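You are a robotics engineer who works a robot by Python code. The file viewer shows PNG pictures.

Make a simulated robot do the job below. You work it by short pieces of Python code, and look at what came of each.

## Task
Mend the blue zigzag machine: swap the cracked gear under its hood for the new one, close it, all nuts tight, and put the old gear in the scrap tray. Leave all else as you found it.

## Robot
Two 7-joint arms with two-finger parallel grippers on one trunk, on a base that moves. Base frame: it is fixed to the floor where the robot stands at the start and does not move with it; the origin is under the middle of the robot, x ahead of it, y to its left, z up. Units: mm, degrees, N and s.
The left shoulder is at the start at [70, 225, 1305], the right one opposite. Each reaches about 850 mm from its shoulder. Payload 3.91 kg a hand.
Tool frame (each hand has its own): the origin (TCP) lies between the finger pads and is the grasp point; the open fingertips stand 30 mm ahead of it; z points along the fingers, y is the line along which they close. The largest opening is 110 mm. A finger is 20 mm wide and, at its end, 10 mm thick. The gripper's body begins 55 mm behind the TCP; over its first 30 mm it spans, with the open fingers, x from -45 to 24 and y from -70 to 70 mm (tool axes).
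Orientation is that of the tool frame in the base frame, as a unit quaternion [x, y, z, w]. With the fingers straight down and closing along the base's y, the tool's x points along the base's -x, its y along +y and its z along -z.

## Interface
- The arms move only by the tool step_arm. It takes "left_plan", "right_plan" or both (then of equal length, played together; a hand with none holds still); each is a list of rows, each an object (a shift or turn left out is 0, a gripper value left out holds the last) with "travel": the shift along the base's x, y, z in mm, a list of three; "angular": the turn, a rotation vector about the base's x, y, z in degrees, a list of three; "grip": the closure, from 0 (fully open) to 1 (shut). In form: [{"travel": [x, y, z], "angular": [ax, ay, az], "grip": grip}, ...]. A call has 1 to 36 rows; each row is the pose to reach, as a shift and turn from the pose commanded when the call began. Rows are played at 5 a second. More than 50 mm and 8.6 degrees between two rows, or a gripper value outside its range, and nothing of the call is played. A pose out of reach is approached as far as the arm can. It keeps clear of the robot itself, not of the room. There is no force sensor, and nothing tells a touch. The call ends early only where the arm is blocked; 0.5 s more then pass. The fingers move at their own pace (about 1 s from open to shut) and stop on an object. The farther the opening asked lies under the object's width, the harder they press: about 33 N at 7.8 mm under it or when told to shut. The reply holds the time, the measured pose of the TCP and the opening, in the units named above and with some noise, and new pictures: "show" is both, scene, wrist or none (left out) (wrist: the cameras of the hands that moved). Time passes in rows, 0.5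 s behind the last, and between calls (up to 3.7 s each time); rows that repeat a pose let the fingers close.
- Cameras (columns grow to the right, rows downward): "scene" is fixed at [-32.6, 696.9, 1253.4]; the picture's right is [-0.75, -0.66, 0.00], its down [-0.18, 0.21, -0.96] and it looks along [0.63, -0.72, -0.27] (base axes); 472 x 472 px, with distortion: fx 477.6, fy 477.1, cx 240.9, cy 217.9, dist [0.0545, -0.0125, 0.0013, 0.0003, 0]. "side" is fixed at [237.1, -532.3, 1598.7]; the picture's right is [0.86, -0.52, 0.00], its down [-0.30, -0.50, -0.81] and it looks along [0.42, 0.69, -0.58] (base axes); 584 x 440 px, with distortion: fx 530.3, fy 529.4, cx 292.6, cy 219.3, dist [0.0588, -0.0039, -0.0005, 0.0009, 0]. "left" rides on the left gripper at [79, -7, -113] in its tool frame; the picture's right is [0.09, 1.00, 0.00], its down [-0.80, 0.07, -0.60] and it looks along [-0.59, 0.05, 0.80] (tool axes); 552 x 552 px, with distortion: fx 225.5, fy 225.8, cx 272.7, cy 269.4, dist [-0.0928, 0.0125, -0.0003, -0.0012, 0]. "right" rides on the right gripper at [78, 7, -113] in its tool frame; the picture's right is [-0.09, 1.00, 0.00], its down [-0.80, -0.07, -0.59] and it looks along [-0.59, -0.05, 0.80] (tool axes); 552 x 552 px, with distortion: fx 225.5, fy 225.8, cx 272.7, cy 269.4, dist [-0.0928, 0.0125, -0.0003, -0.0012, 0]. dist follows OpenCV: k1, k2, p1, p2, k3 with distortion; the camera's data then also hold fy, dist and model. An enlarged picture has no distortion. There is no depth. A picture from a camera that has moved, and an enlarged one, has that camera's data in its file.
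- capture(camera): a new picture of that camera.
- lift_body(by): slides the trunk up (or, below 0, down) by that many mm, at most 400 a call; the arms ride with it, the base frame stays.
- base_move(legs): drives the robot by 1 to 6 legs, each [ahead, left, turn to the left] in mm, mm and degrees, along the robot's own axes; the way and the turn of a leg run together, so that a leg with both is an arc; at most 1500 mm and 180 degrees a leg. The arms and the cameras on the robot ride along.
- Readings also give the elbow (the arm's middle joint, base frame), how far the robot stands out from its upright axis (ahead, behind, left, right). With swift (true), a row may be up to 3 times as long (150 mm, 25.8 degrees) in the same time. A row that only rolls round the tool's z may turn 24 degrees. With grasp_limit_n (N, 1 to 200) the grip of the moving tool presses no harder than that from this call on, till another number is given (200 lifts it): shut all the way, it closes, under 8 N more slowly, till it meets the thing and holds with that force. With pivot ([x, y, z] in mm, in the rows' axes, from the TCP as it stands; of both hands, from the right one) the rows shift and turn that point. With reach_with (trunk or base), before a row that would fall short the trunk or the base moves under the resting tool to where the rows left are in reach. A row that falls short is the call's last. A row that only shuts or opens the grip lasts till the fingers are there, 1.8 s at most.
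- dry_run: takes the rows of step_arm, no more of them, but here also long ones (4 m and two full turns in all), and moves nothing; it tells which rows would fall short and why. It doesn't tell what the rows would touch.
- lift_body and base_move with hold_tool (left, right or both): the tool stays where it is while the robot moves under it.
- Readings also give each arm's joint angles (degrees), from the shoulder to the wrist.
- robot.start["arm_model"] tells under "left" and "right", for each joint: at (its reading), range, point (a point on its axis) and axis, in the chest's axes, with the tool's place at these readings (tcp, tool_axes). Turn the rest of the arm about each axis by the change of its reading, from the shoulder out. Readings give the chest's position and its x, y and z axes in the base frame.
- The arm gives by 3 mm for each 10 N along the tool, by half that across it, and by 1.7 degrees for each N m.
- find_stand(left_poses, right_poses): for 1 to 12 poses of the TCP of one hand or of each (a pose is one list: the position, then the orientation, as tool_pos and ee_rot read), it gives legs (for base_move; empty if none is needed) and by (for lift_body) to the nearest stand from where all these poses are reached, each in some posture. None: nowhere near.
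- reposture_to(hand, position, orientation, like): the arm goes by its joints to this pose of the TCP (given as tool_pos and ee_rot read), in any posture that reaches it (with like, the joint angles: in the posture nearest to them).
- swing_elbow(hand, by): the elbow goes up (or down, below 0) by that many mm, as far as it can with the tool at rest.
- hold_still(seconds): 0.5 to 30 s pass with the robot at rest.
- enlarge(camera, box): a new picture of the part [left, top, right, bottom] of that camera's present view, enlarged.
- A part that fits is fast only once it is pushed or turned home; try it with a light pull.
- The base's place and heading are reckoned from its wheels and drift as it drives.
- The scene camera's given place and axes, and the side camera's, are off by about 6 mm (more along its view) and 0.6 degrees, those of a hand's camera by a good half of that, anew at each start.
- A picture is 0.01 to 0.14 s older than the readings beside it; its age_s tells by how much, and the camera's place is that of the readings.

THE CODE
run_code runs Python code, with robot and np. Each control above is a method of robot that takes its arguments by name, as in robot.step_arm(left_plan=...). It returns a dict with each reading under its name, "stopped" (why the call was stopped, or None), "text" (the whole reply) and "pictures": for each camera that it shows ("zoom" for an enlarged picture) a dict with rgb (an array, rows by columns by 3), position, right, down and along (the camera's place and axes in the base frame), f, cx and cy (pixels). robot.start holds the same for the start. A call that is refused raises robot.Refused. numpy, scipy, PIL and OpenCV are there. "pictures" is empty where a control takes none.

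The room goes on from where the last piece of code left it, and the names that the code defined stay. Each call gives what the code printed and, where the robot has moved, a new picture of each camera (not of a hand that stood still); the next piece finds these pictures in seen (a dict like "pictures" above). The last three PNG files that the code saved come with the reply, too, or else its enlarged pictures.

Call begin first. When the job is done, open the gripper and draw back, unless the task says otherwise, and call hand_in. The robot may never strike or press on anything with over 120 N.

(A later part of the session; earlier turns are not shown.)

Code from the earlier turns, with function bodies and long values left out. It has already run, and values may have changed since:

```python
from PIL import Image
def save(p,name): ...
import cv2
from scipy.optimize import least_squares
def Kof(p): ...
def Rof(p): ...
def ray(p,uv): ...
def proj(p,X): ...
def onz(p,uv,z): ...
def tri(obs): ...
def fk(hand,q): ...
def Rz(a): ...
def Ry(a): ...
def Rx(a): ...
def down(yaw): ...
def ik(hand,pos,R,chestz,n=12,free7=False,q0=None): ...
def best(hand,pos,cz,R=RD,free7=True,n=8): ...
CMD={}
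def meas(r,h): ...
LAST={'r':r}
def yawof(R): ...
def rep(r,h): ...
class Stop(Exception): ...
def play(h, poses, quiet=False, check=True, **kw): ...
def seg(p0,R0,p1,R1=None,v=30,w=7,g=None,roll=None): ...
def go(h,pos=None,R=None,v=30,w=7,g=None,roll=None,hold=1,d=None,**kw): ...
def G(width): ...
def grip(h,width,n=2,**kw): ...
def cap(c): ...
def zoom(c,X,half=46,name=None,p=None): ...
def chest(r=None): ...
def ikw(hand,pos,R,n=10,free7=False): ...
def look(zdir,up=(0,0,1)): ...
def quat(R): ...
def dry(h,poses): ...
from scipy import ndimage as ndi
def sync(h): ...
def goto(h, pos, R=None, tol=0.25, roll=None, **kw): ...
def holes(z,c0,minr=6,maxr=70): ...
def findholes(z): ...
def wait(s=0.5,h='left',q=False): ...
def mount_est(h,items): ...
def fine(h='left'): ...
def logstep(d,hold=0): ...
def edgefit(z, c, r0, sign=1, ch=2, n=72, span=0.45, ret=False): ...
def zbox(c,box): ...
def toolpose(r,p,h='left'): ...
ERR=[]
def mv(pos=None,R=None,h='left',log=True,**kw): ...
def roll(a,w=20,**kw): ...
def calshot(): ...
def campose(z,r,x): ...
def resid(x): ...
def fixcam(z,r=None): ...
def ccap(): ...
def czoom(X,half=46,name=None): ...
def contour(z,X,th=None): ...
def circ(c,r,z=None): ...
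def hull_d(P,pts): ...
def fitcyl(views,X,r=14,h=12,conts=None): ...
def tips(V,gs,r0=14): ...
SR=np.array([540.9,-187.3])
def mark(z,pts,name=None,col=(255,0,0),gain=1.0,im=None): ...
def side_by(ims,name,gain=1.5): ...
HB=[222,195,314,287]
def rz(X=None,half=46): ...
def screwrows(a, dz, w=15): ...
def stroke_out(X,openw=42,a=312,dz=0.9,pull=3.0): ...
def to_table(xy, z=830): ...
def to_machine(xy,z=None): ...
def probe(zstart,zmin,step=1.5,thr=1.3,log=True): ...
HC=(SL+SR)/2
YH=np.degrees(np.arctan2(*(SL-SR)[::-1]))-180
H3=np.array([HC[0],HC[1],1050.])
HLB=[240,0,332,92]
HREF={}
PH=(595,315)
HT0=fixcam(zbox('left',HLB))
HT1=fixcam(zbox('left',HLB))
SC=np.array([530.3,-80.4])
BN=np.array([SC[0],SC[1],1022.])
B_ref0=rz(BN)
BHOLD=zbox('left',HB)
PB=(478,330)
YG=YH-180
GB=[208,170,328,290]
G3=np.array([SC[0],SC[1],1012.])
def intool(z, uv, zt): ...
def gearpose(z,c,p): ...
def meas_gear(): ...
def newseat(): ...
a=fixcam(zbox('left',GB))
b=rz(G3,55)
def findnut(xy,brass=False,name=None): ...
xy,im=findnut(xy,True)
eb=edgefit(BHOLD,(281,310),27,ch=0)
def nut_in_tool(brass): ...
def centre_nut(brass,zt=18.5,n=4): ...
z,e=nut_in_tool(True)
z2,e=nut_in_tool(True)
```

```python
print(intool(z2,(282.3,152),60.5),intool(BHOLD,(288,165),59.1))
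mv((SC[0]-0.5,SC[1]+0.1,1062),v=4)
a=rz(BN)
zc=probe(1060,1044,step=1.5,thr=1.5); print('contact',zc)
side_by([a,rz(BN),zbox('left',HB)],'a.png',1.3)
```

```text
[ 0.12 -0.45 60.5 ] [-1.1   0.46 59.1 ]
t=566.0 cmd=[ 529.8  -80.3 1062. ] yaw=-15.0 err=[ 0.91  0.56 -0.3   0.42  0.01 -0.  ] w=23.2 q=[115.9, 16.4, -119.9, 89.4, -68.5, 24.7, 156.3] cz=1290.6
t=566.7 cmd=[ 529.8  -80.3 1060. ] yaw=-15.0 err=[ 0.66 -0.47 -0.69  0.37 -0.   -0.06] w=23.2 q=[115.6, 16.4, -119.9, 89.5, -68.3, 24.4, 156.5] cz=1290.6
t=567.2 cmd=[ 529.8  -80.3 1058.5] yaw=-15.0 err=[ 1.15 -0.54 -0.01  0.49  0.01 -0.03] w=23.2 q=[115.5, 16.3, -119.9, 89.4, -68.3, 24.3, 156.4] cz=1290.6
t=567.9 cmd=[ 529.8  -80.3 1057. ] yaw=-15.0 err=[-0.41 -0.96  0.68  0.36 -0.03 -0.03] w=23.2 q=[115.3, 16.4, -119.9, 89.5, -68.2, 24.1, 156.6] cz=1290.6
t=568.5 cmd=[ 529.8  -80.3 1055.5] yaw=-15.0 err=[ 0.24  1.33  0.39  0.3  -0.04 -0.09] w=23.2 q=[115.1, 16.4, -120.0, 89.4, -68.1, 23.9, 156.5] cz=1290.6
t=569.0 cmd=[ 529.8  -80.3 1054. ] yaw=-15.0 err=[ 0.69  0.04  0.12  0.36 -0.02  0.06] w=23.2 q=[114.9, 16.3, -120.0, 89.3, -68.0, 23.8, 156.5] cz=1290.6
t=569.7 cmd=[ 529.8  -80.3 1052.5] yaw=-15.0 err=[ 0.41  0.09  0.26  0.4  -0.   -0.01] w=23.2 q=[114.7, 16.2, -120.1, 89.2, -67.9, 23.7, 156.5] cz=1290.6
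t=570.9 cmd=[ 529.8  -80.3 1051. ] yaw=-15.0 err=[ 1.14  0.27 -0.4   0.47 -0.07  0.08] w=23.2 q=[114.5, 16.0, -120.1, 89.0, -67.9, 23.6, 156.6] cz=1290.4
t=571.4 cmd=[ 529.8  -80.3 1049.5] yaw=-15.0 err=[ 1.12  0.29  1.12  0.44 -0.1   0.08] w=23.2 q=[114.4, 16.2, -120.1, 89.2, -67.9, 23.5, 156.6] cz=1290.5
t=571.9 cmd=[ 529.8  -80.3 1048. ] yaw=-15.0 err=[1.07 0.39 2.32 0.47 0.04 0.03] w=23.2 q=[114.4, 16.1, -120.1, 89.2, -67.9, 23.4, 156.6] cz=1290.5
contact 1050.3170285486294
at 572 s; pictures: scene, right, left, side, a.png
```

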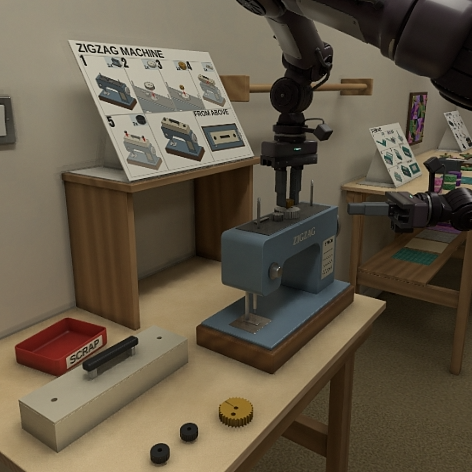

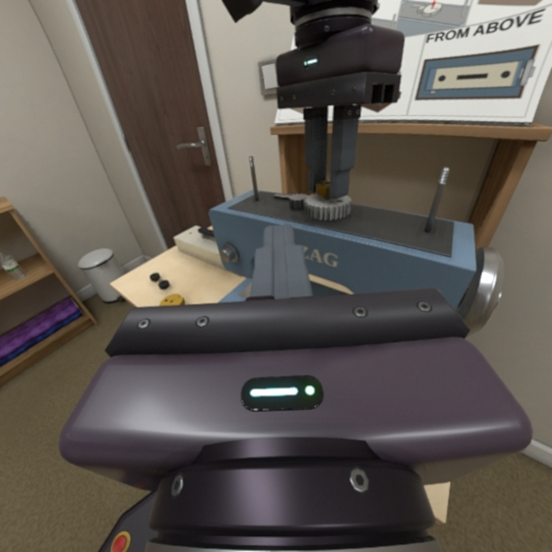

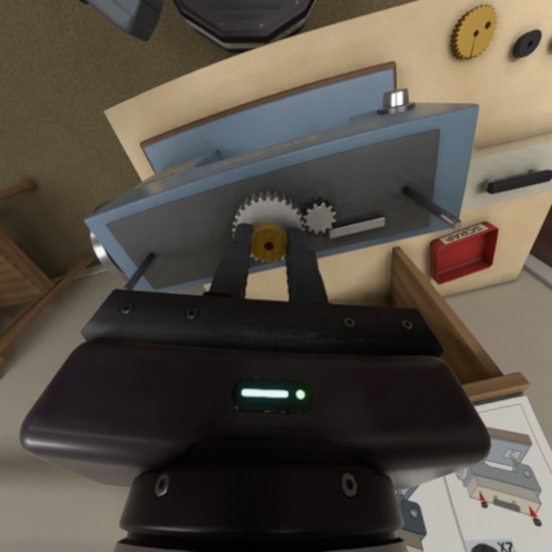

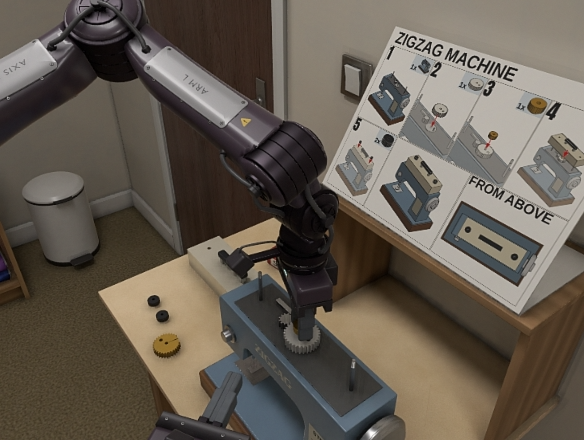

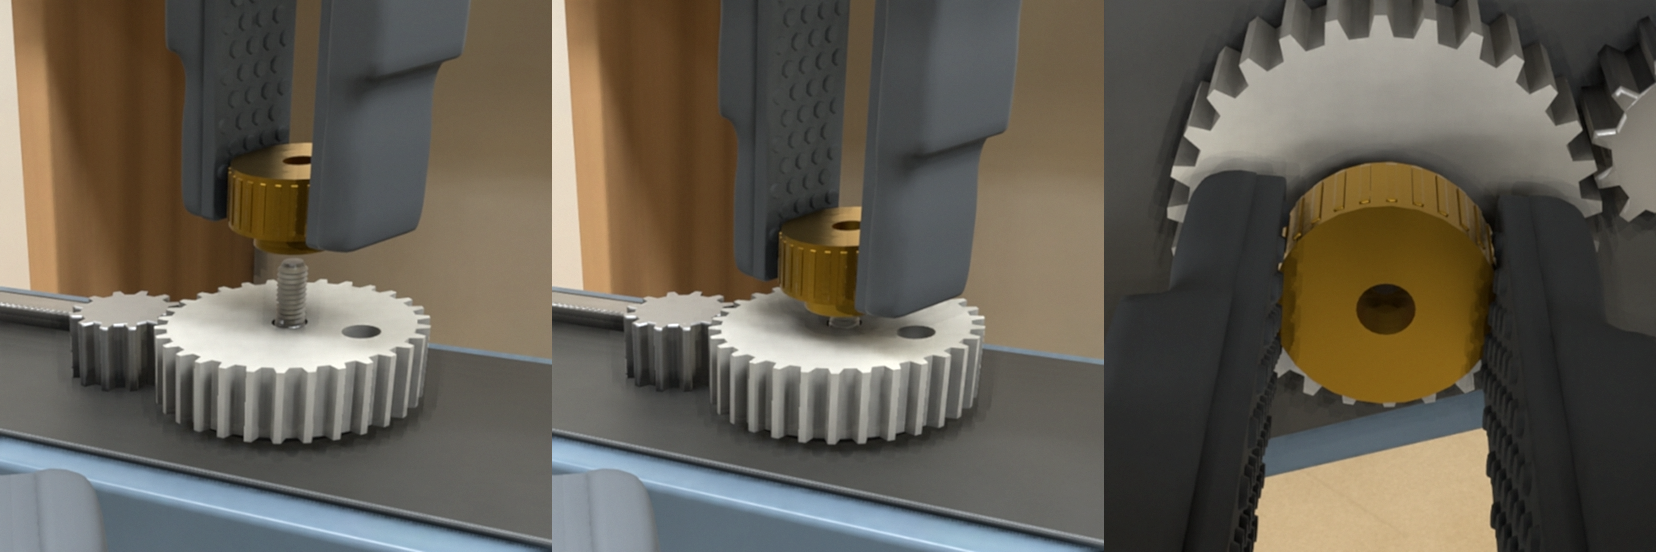

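```python
mv((SC[0]-0.2,SC[1],1048.8),log=False)
play('left',screwrows(-307,-0.9),quiet=True); mv(hold=0); a=rz(BN)
mv(d=(0,0,4.5),hold=3); b=rz(BN); e=ERR[-1][2]; print('pull err',e)
mv(d=(0,0,-3.3))
side_by([B_ref0,a,b],'a.png',1.3)
```

```text
t=577.8 cmd=[ 530.1  -80.4 1047.9] yaw=38.0 err=[-0.11  0.08  1.97  0.02  0.08 -0.14] w=23.2 q=[122.3, 11.7, -132.2, 92.0, -54.1, 30.3, -143.8] cz=1291.9
t=578.7 cmd=[ 530.1  -80.4 1052.4] yaw=38.0 err=[-0.12  0.1  -2.5   0.02  0.11 -0.09] w=23.2 q=[122.5, 11.8, -132.0, 92.3, -54.2, 30.2, -143.7] cz=1291.2
pull err -2.49982515071747
t=579.4 cmd=[ 530.1  -80.4 1049.1] yaw=38.0 err=[-0.12  0.09  0.77  0.02  0.08 -0.02] w=23.2 q=[122.3, 11.7, -132.1, 92.1, -54.2, 30.2, -143.7] cz=1293.3
at 579 s; pictures: scene, left, side, a.png
```

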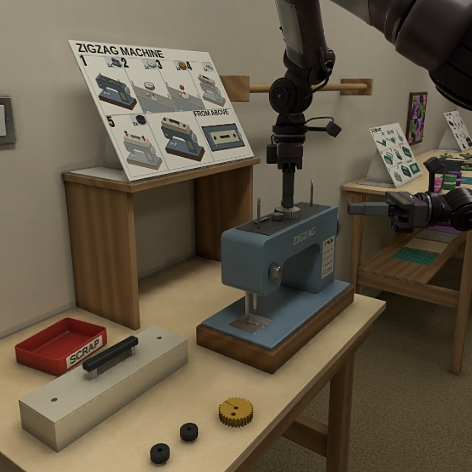

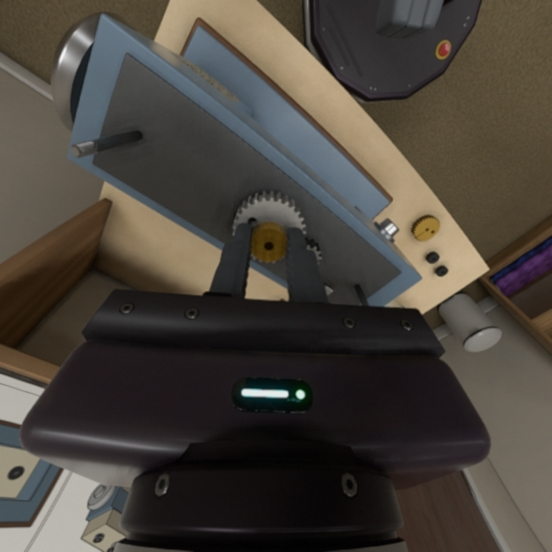

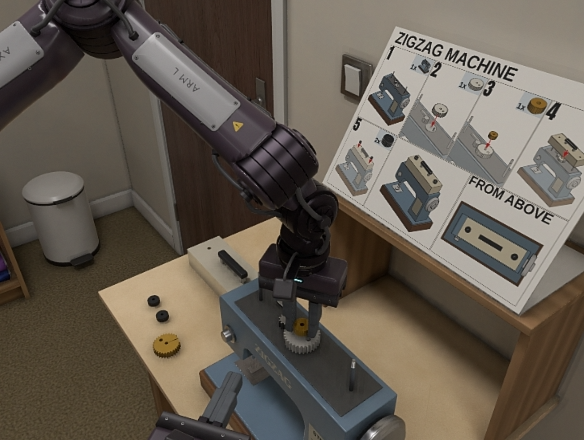

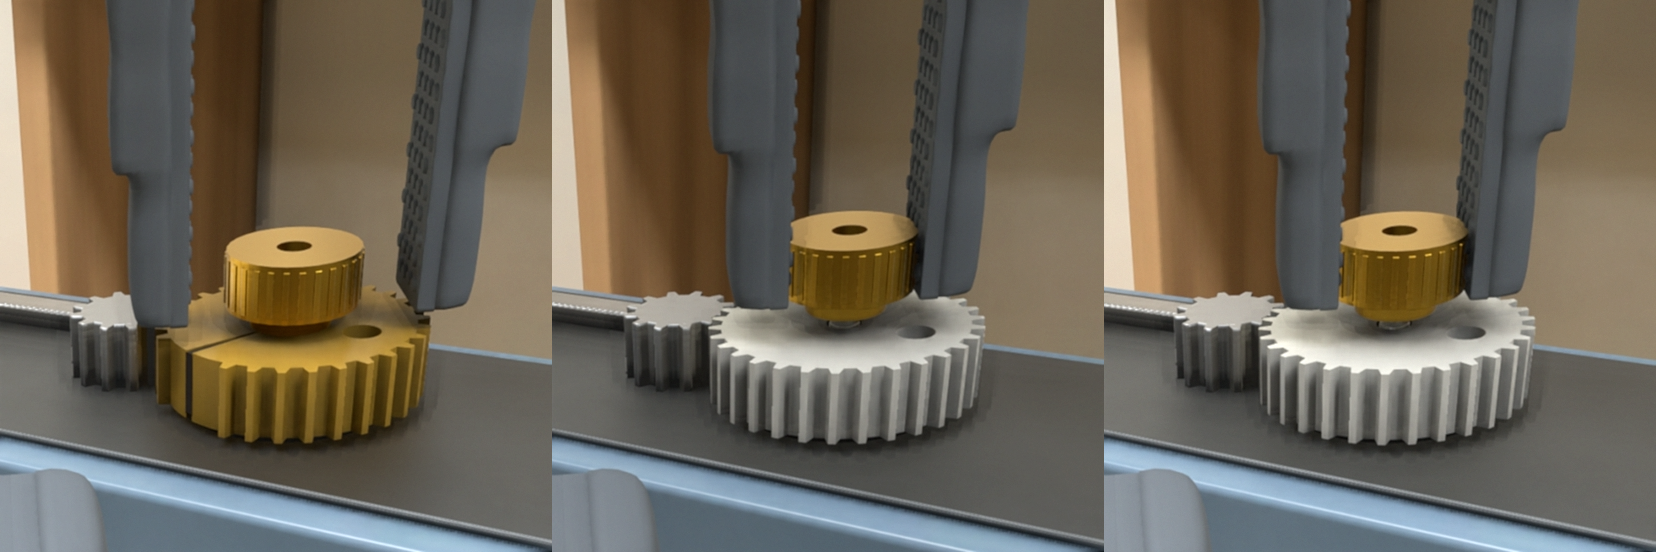

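```python
def rewind(a=307,openw=42):
    mv(g=G(openw),hold=1,log=False); roll(a,log=False); mv(g=1.0,hold=3,log=False)
def stroke_in(X,a=307,dz=-0.85):
    rewind(a); play('left',screwrows(-a,dz),quiet=True); mv(hold=0); return rz(X)
def creep(total=300,step=10,thr=0.7):
    done=0; out=[]
    while done<total:
        roll(-step,w=5,hold=1,log=False); done+=step; e=ERR[-1]; out.append((done,round(e[5],2),LAST['r']['left_width']))
        if e[5]>thr: break
    print(' '.join(f'{a}:{b}' for a,b,c in out),'w',out[-1][2]); return done
ims=[stroke_in(BN) for k in range(3)]
rewind(); mv(d=(0,0,-0.4)); 
done=creep(300,10,0.6)
side_by([i['rgb'][170:400,170:430] for i in [B_ref0]+ims+[rz(BN)]],'a.png',1.3)
```

```text
t=591.3 cmd=[ 530.1   -80.4  1048.25] yaw=38.0 err=[ 1.04  1.11  0.91  0.16 -0.17 -0.47] w=23.3 q=[122.4, 11.6, -132.1, 92.1, -54.4, 30.1, -144.1] cz=1290.2
t=603.0 cmd=[ 530.1  -80.4 1047.4] yaw=38.0 err=[ 0.31  0.68  0.65 -0.02  0.27 -0.17] w=23.9 q=[122.3, 11.7, -132.0, 91.8, -54.4, 30.5, -144.1] cz=1290.4
t=614.5 cmd=[ 530.1   -80.4  1046.55] yaw=38.0 err=[-0.5   0.69 -0.72 -0.11  0.03 -0.18] w=24.4 q=[122.0, 11.8, -132.0, 92.1, -54.3, 29.9, -143.9] cz=1290.8
t=621.5 cmd=[ 530.1   -80.4  1046.15] yaw=-15.0 err=[ 1.06  0.16  0.84  0.06 -0.22 -0.15] w=24.4 q=[108.6, 18.6, -112.5, 87.7, -74.4, 17.8, 153.2] cz=1292.1
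10:0.12 20:0.07 30:-0.06 40:-0.21 50:-0.18 60:0.18 70:-0.05 80:-0.26 90:-0.23 100:-0.33 110:-0.14 120:-0.23 130:-0.42 140:-0.4 150:-0.2 160:-0.06 170:-0.05 180:0.2 190:0.01 200:0.38 210:0.2 220:0.39 230:0.54 240:0.09 250:-0.11 260:0.35 270:0.1 280:0.14 290:0.4 300:0.69 w 23.1
at 645 s; pictures: scene, right, left, side, a.png
```

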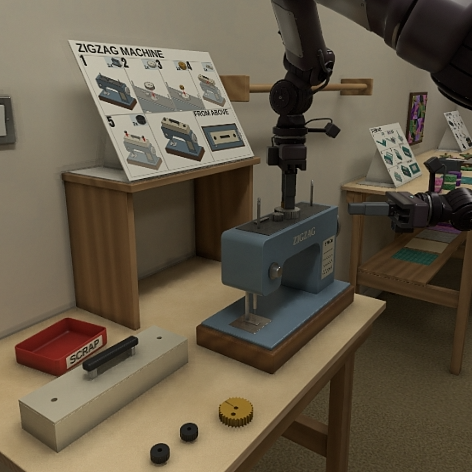

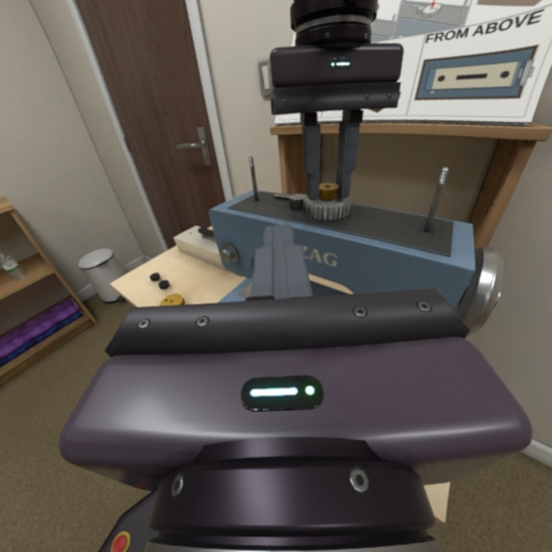

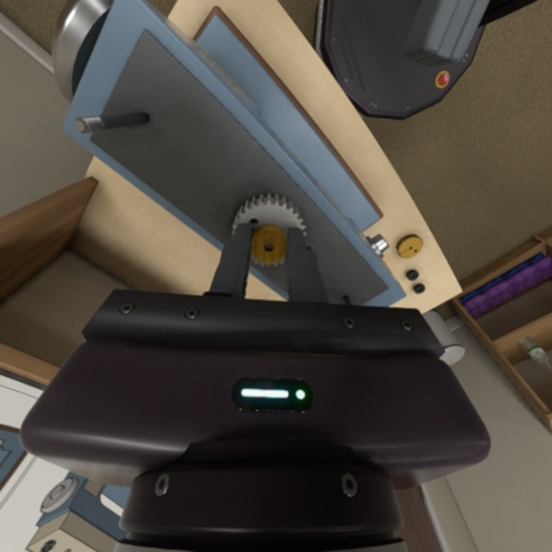

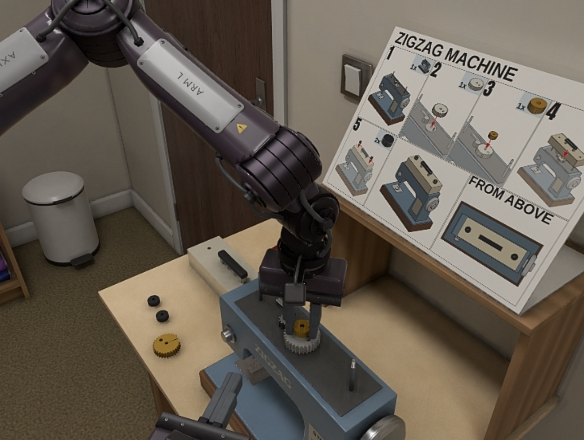

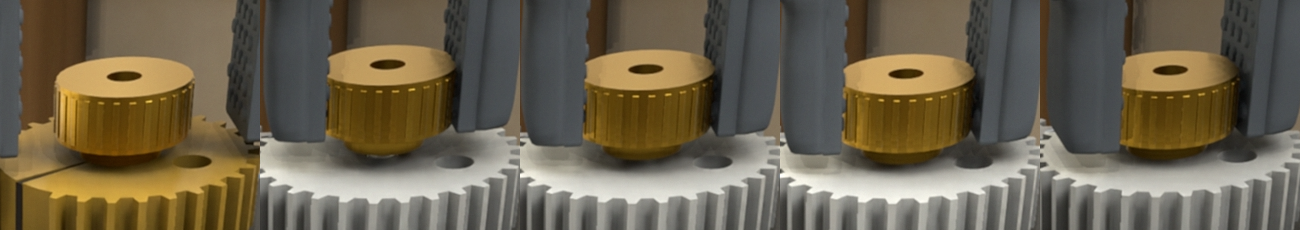

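```python
def boxfor(X,half=46):
    u,v=proj(cap('right'),X)[0]; return [int(u-half),int(v-half),int(u-half)+2*half,int(v-half)+2*half]
def slipcheck(X,back=28,steps=(7,7,7,7,7),crop=(slice(215,345),slice(200,390))):
    bx=boxfor(X); rewind(back); ims=[zbox('right',bx)]; hs=[zbox('left',HB)]; lag=[]
    for s in steps:
        roll(-s,w=3,hold=2,log=False); lag.append(round(ERR[-1][5],2)); ims.append(zbox('right',bx)); hs.append(zbox('left',HB))
    print('lag',lag)
    top=[cv2.resize(i['rgb'][crop],None,fx=1.5,fy=1.5,interpolation=cv2.INTER_CUBIC) for i in ims]
    bot=[cv2.resize(h['rgb'][140:420,150:420],(top[0].shape[1],top[0].shape[1])) for h in hs]
    return np.vstack([np.hstack(top),np.hstack(bot)])
im=slipcheck(BN); side_by([im],'a.png',1.6)
```

```text
lag [np.float64(0.36), np.float64(-0.03), np.float64(0.13), np.float64(0.32), np.float64(0.34)]
at 654 s; pictures: scene, right, left, side, a.png
```

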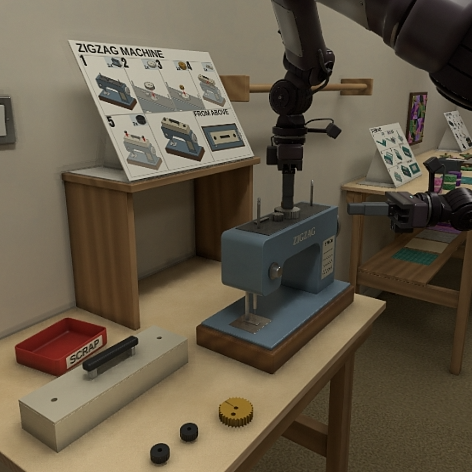

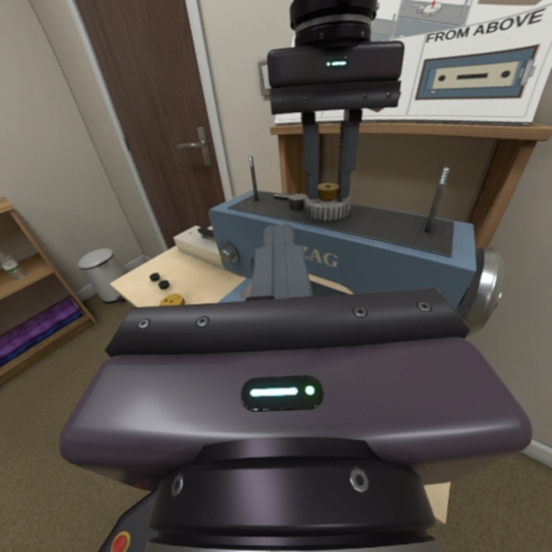

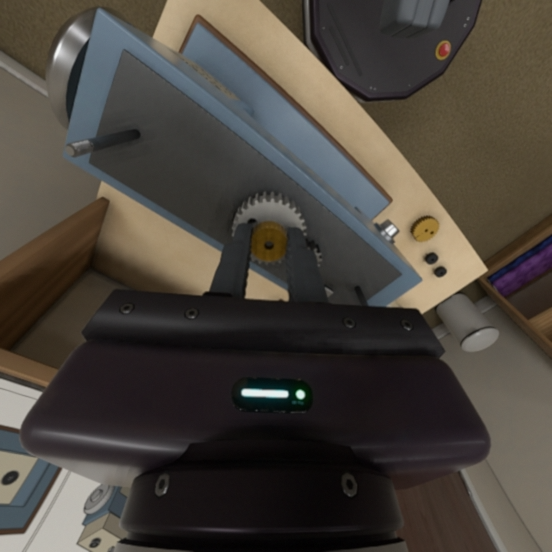

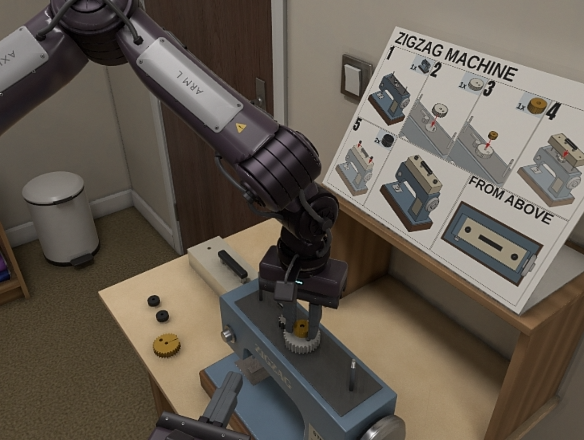

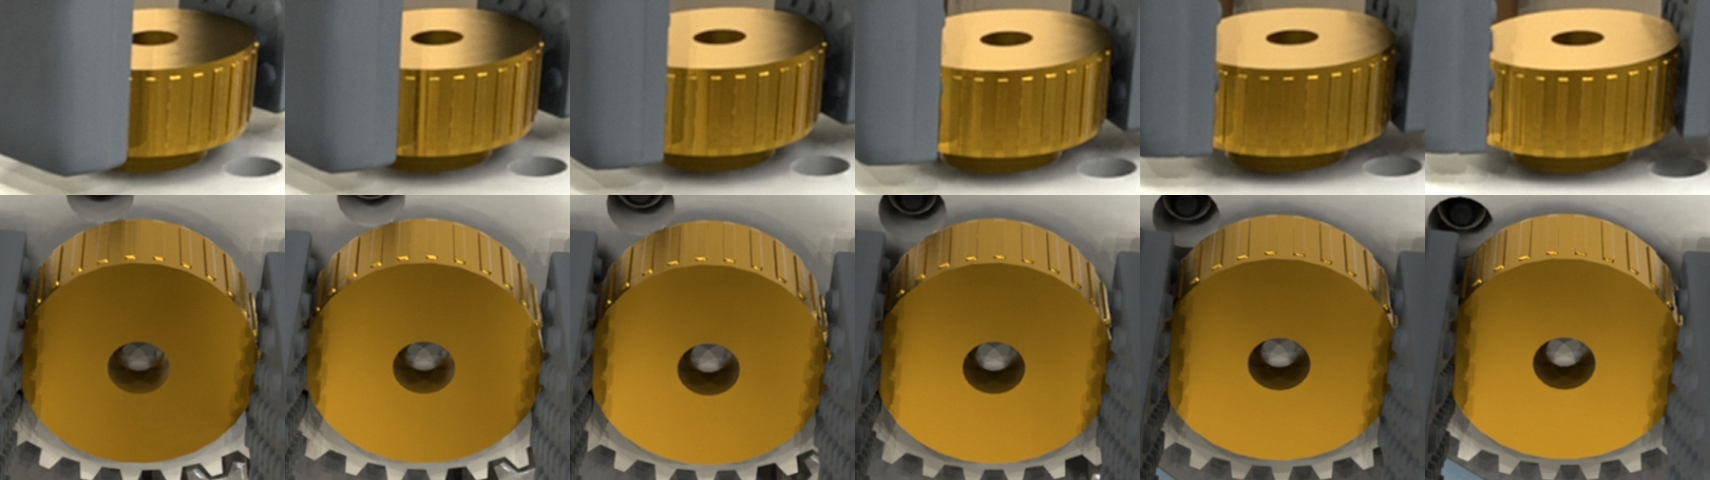

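```python
mv((SC[0]+0.2,SC[1],1045.6),log=False)
rewind(120); creep(120,10,2.0)
im=slipcheck(BN,35); side_by([im],'a.png',1.6)
```

```text
10:0.1 20:0.01 30:0.42 40:0.63 50:0.51 60:0.55 70:0.7 80:0.81 90:0.74 100:0.92 110:0.65 120:0.26 w 24.5
lag [np.float64(0.27), np.float64(-0.2), np.float64(0.54), np.float64(0.46), np.float64(0.53)]
at 679 s; pictures: scene, side, a.png
```

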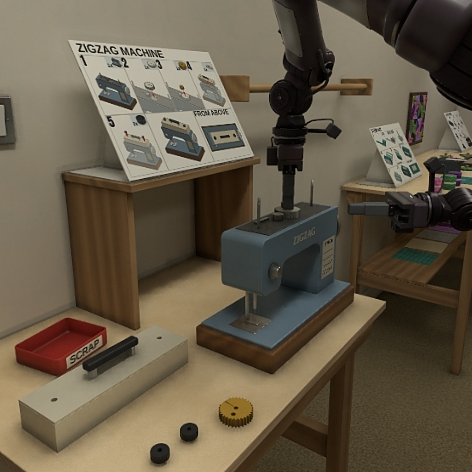

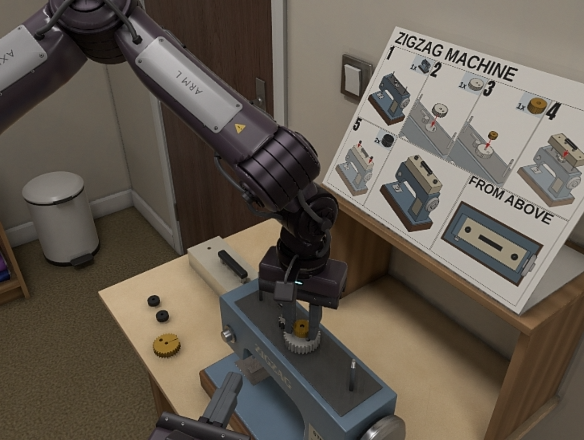

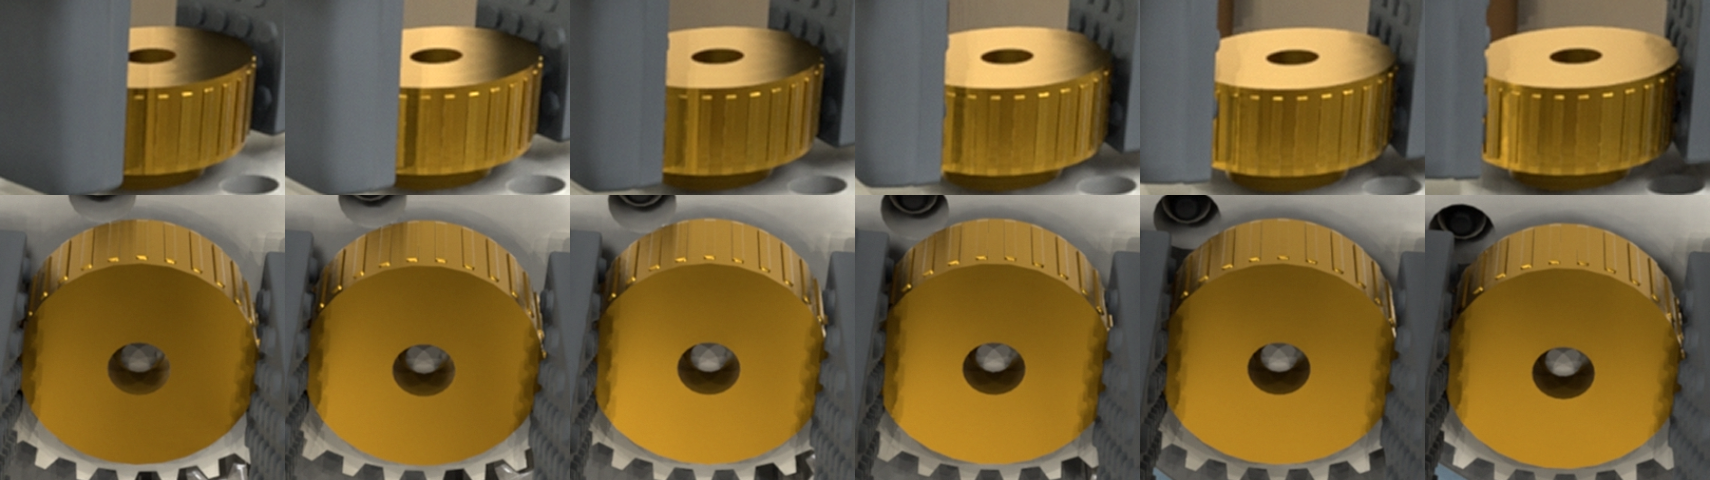

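```python
mv(g=G(44),hold=2); a=rz(BN); mv((SC[0],SC[1],1110),v=12); b=czoom(BN,60)
roll(YH-(-322))
print(yawof(CMD['left'][1]))
side_by([B_ref0,a,b],'a.png',1.3)
to_table(PH,900)
mv(R=down(YH))
z=czoom((PH[0]-10.85,PH[1]+107.35,808),46); mark(z,[(PH[0]-10.85,PH[1]+107.35,808)],'b.png')
```

```text
t=680.1 cmd=[ 530.5  -80.4 1045.6] yaw=38.0 err=[-0.5  -1.5   0.14 -0.06  0.17 -0.14] w=44.2 q=[120.7, 12.3, -130.5, 91.4, -56.1, 29.1, -144.8] cz=1291.2
t=682.4 cmd=[ 530.3  -80.4 1110. ] yaw=38.0 err=[ 0.71 -0.42  0.98  0.04  0.08 -0.09] w=44.2 q=[127.8, 13.0, -128.3, 91.3, -60.8, 36.1, -146.7] cz=1291.2
t=685.6 cmd=[ 530.3  -80.4 1110. ] yaw=-84.2 err=[-0.66 -0.02 -0.7   0.14  0.08 -0.2 ] w=44.2 q=[121.2, 16.6, -118.6, 89.2, -71.6, 29.9, 85.7] cz=1291.4
-84.22864223693041
t=696.3 cmd=[595. 315. 900.] yaw=-84.2 err=[-0.01 -1.44 -1.96  0.06  0.15 -0.16] w=44.2 q=[96.0, 57.2, -125.6, 69.0, -62.1, 13.6, 29.9] cz=1281.7
t=696.9 cmd=[595. 315. 900.] yaw=-84.2 err=[-0.03 -0.76 -0.43 -0.04  0.08 -0.3 ] w=44.2 q=[96.3, 57.3, -125.6, 69.2, -62.3, 13.5, 29.9] cz=1281.6
at 697 s; pictures: scene, right, left, side, a.png, b.png
```

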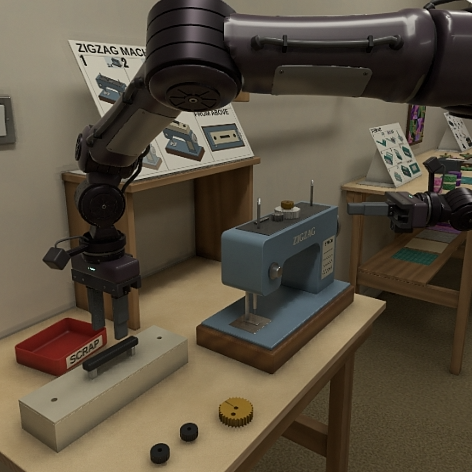

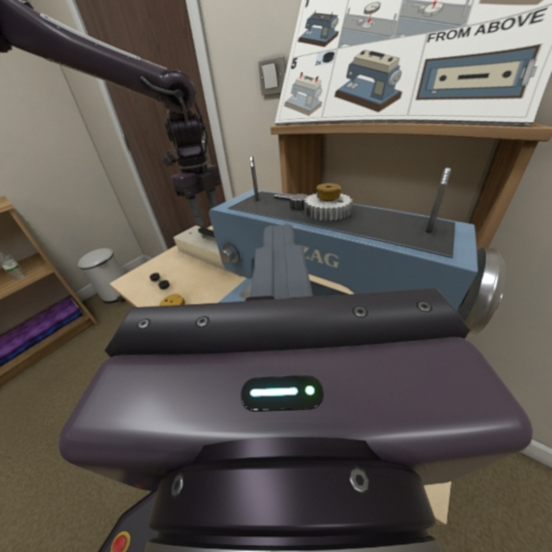

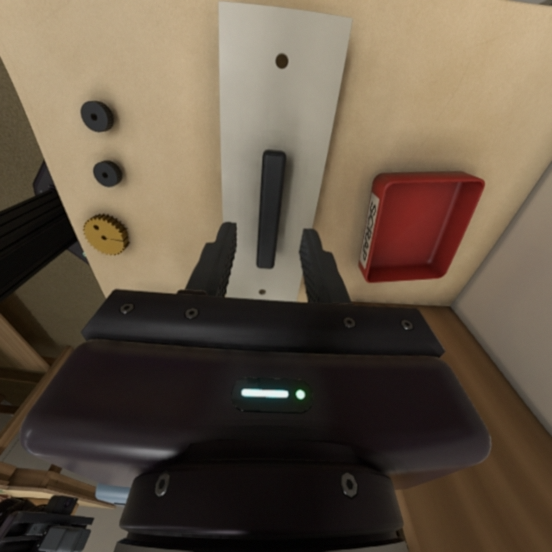

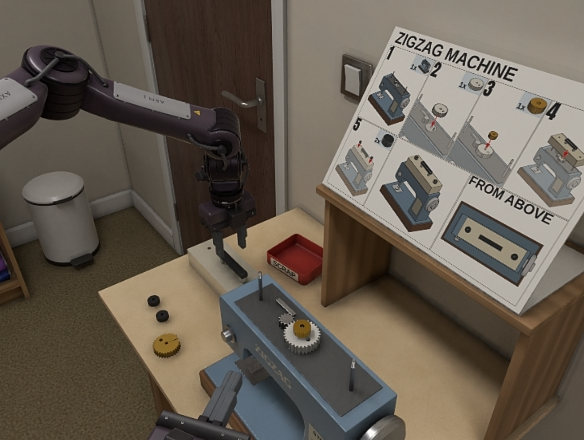

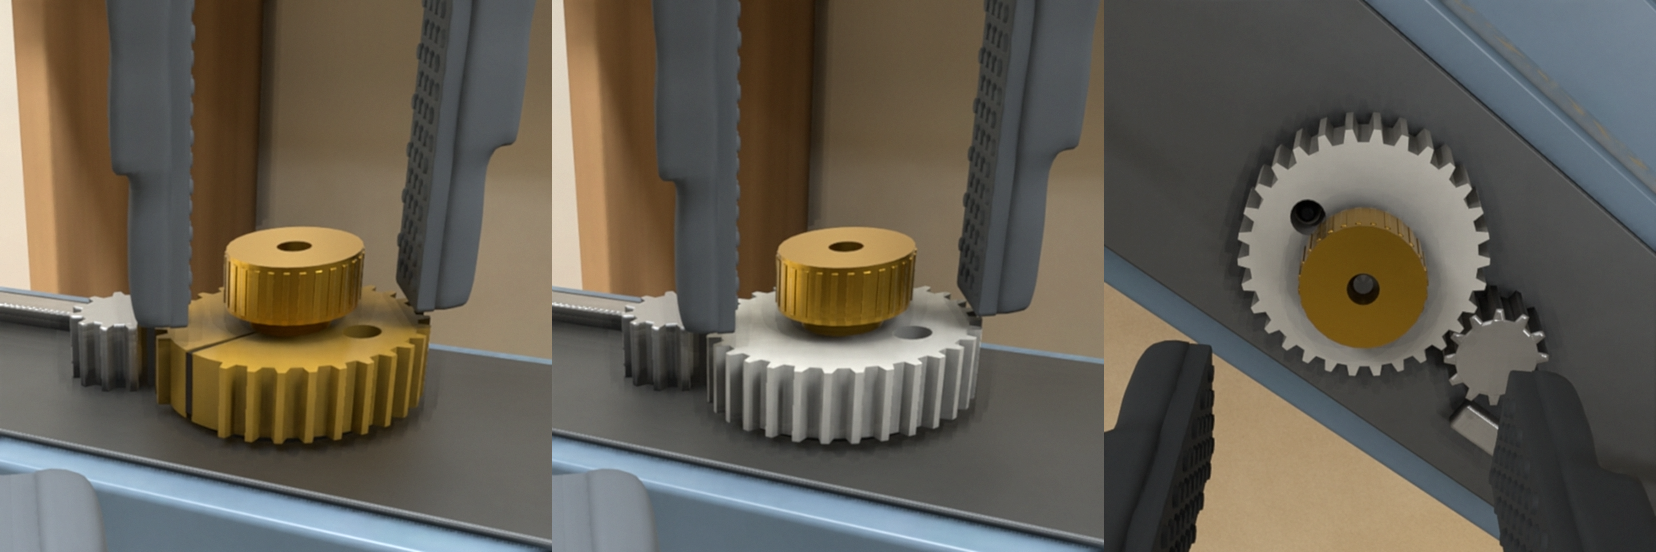

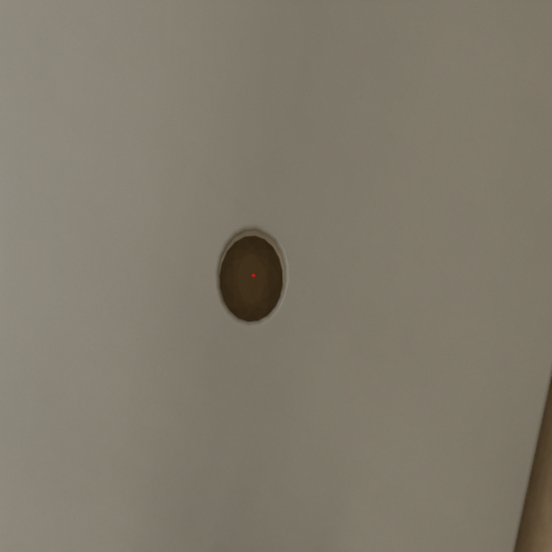

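```python
mv((PH[0],PH[1]+0.3,865),v=10); mv((PH[0],PH[1]+0.3,847.8),v=6)
def hoodhole(z):
    return edgefit(z,(274,284),50,ch=None,span=0.4)
z=fixcam(zbox('left',HLB)); print(hoodhole(HT1),hoodhole(z))
side_by([HT1,z],'a.png',1.2)
```

```text
t=698.2 cmd=[595.  315.3 865. ] yaw=-84.2 err=[-0.21  0.32 -0.8   0.03  0.18 -0.27] w=44.2 q=[90.7, 55.1, -125.2, 65.6, -58.0, 14.0, 30.0] cz=1281.6
t=699.3 cmd=[595.  315.3 847.8] yaw=-84.2 err=[ 0.31 -0.87  0.98 -0.07  0.1  -0.21] w=44.2 q=[88.0, 54.2, -124.5, 63.9, -56.3, 13.9, 30.1] cz=1280.6
(array([270.78, 283.95]), array([42.51, 59.55]), np.float64(0.17207910855652486)) (array([276.59, 291.52]), array([42.04, 58.75]), np.float64(0.19884860399075055))
at 699 s; pictures: scene, left, side, a.png
```

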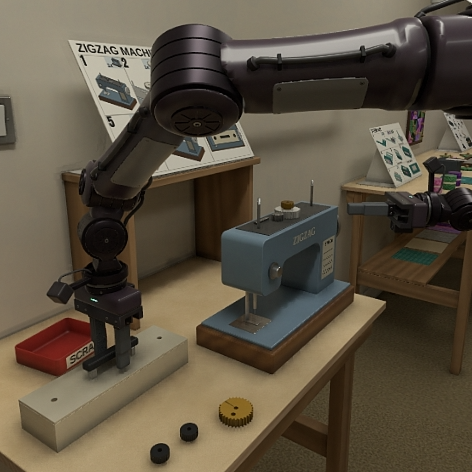

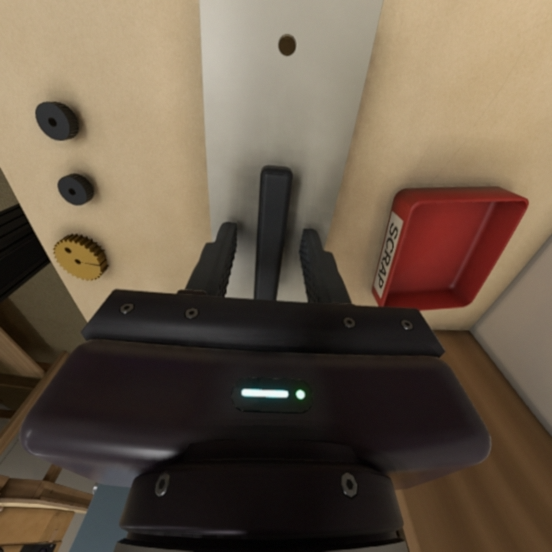

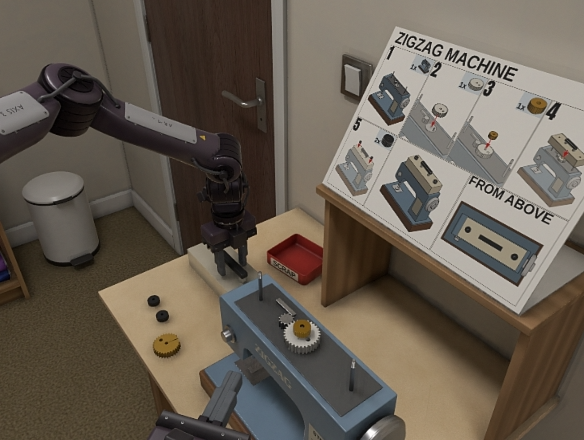

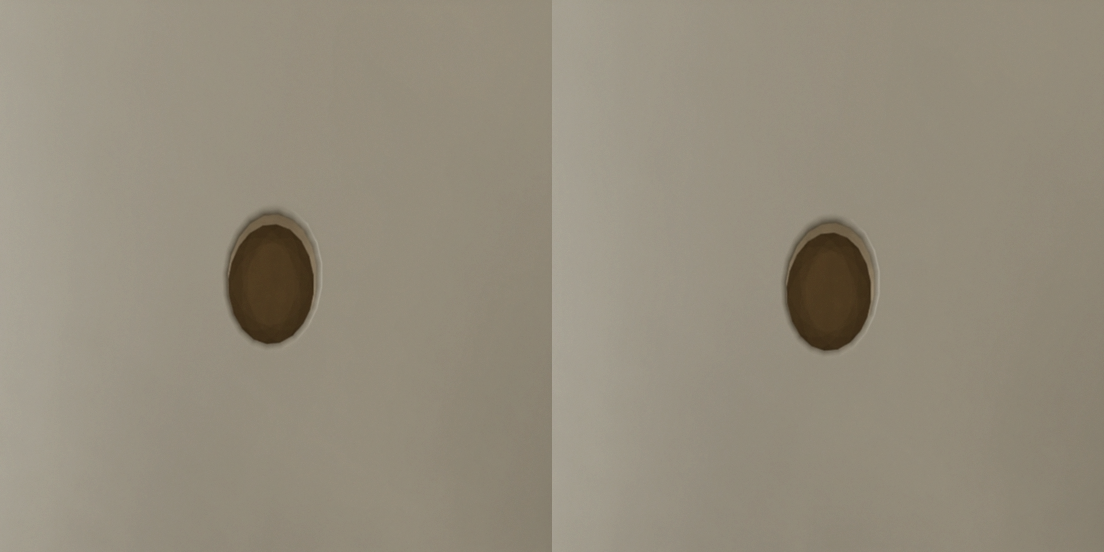

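```python
mv(d=(0,-0.3,-0.3),log=False); mv(g=1.0,hold=3); mv(d=(0,0,25),v=6)
z=fixcam(zbox('left',HLB)); print(hoodhole(HT0),hoodhole(z))
path=[(585,315,1000),(585,280,1050),(588,265,1165),(565,100,1170),(HC[0],HC[1],1170)]
t=dry('left',[(p,down(YH)) for p in path]); print(t)
if 'every row' in t:
    for p in path: mv(p,v=20,hold=0)
    mv(); z=fixcam(zbox('left',HLB))
    side_by([HREF[1170][0],z],'a.png',1.2); side_by([HREF[1170][1],rz(H3,170)],'b.png',1.2)
```

```text
t=701.6 cmd=[595.  315.  847.5] yaw=-84.2 err=[-0.43 -0.66  0.64  0.21  0.17 -0.32] w=17.8 q=[87.9, 54.2, -124.4, 64.0, -56.2, 13.7, 30.1] cz=1280.6
t=703.1 cmd=[595.  315.  872.5] yaw=-84.2 err=[-1.06  0.95 -0.63  0.16  0.16 -0.23] w=17.8 q=[91.4, 56.4, -123.8, 67.0, -59.6, 12.7, 29.6] cz=1280.5
(array([274.12, 285.42]), array([42.38, 59.28]), np.float64(0.2152358183187375)) (array([271.57, 288.55]), array([42.25, 59.06]), np.float64(0.2559107050407933))
every row is in reach
t=705.0 cmd=[ 585.  315. 1000.] yaw=-84.2 err=[ 1.91 -2.39  0.88  0.08  0.12 -0.27] w=17.8 q=[107.6, 63.3, -118.9, 76.3, -79.0, 10.5, 27.8] cz=1280.5
t=706.2 cmd=[ 585.  280. 1050.] yaw=-84.2 err=[ 0.49 -0.16  1.    0.06  0.08 -0.34] w=17.8 q=[117.5, 60.4, -124.0, 81.3, -82.3, 14.3, 33.5] cz=1282.1
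t=707.7 cmd=[ 588.  265. 1165.] yaw=-84.2 err=[ 0.19 -1.75  2.31  0.12  0.11 -0.31] w=17.8 q=[140.4, 47.9, -143.6, 79.6, -84.6, 32.5, 33.6] cz=1281.7
t=710.5 cmd=[ 565.  100. 1170.] yaw=-84.2 err=[-0.18 -0.66 -1.27  0.15  0.1  -0.26] w=17.8 q=[137.4, 35.8, -132.9, 91.9, -78.1, 36.1, 61.3] cz=1281.0
t=713.5 cmd=[ 530.05  -79.95 1170.  ] yaw=-84.2 err=[ 0.33 -0.27 -0.04  0.11  0.11 -0.39] w=17.8 q=[131.8, 14.0, -121.9, 87.2, -72.6, 41.0, 83.7] cz=1280.2
t=714.2 cmd=[ 530.05  -79.95 1170.  ] yaw=-84.2 err=[ 0.39 -0.02  0.06  0.11  0.1  -0.38] w=17.8 q=[131.8, 14.0, -121.9, 87.2, -72.6, 41.0, 83.7] cz=1280.2
at 714 s; pictures: scene, right, left, side, a.png, b.png
```

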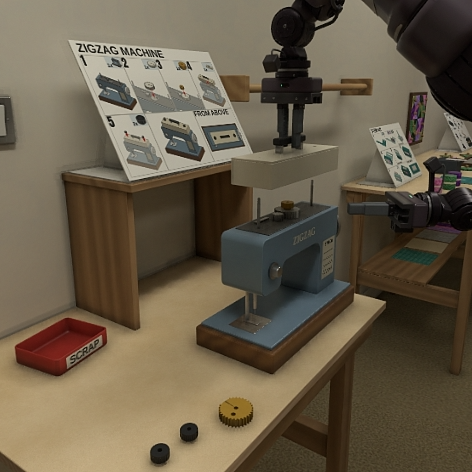

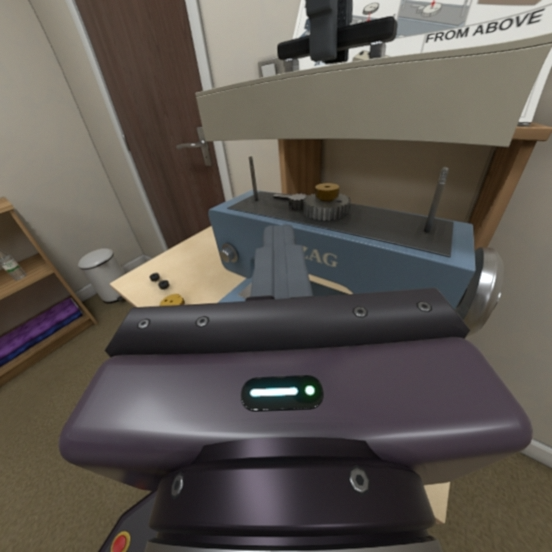

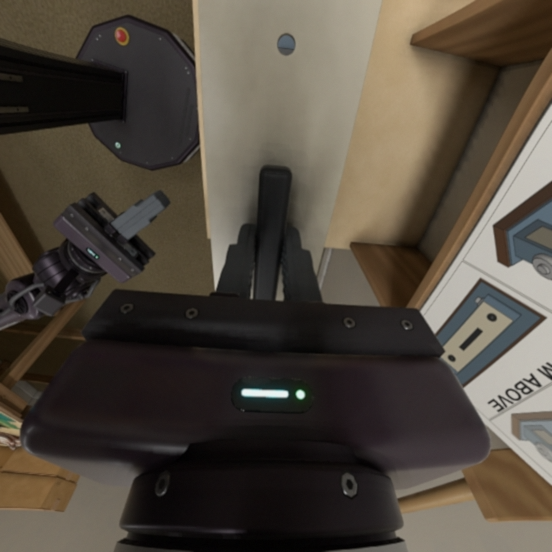

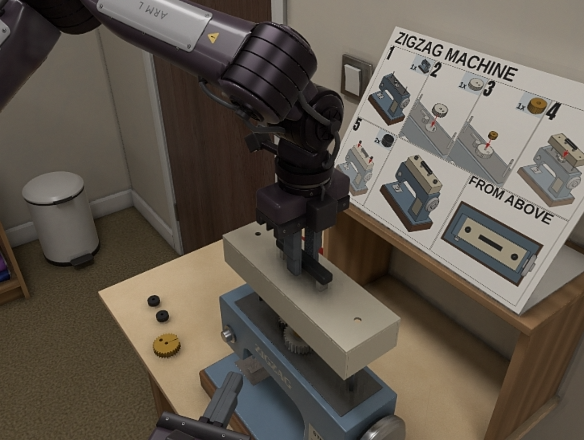

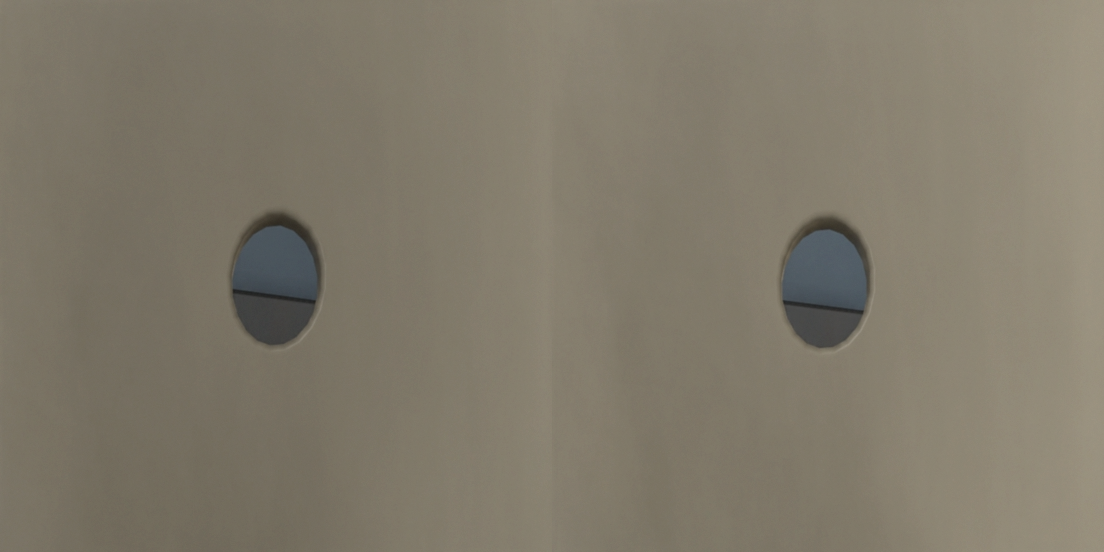

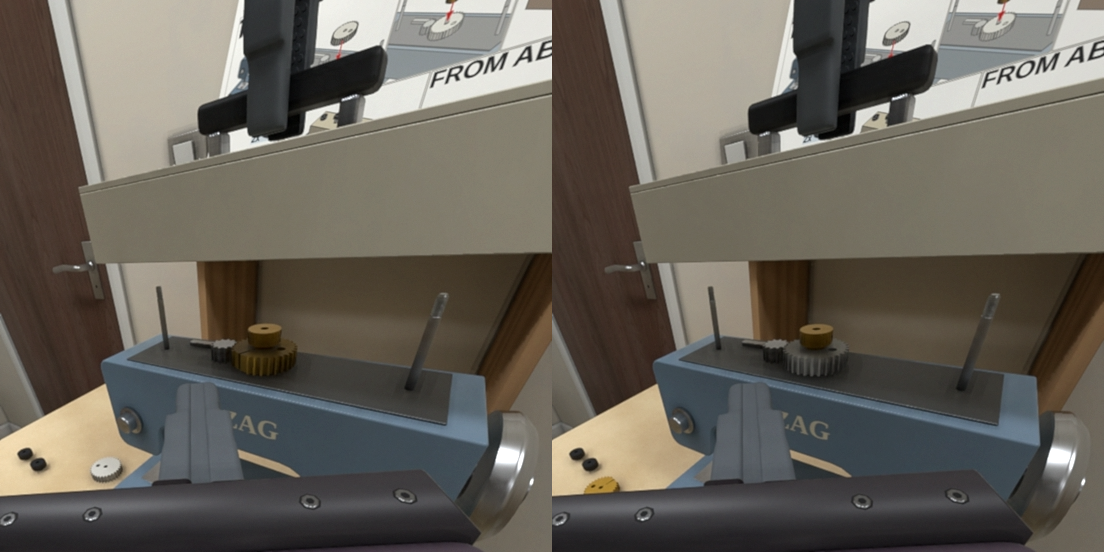

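```python
roll(0.35,log=False); mv((HC[0],HC[1]-0.3,1140),v=6); mv((HC[0],HC[1]-0.3,1110),v=5)
z=fixcam(zbox('left',HLB))
side_by([HREF[1110][0],z,zoom('side',np.r_[SR,1065],30)['rgb'][:, :].repeat(1,0) if False else cv2.resize(zbox('side',[330,335,390,380])['rgb'],(732,552))],'a.png',1.2)
```

```text
t=716.7 cmd=[ 530.05  -80.25 1140.  ] yaw=-83.9 err=[ 0.45 -0.31 -0.03  0.3   0.18 -0.16] w=17.8 q=[128.3, 14.8, -121.8, 88.7, -70.7, 37.1, 86.0] cz=1280.2
t=718.4 cmd=[ 530.05  -80.25 1110.  ] yaw=-83.9 err=[ 0.45 -0.   -0.62  0.3   0.16 -0.12] w=17.8 q=[125.4, 15.1, -122.9, 90.1, -67.7, 33.8, 87.9] cz=1280.9
at 718 s; pictures: scene, left, side, a.png
```

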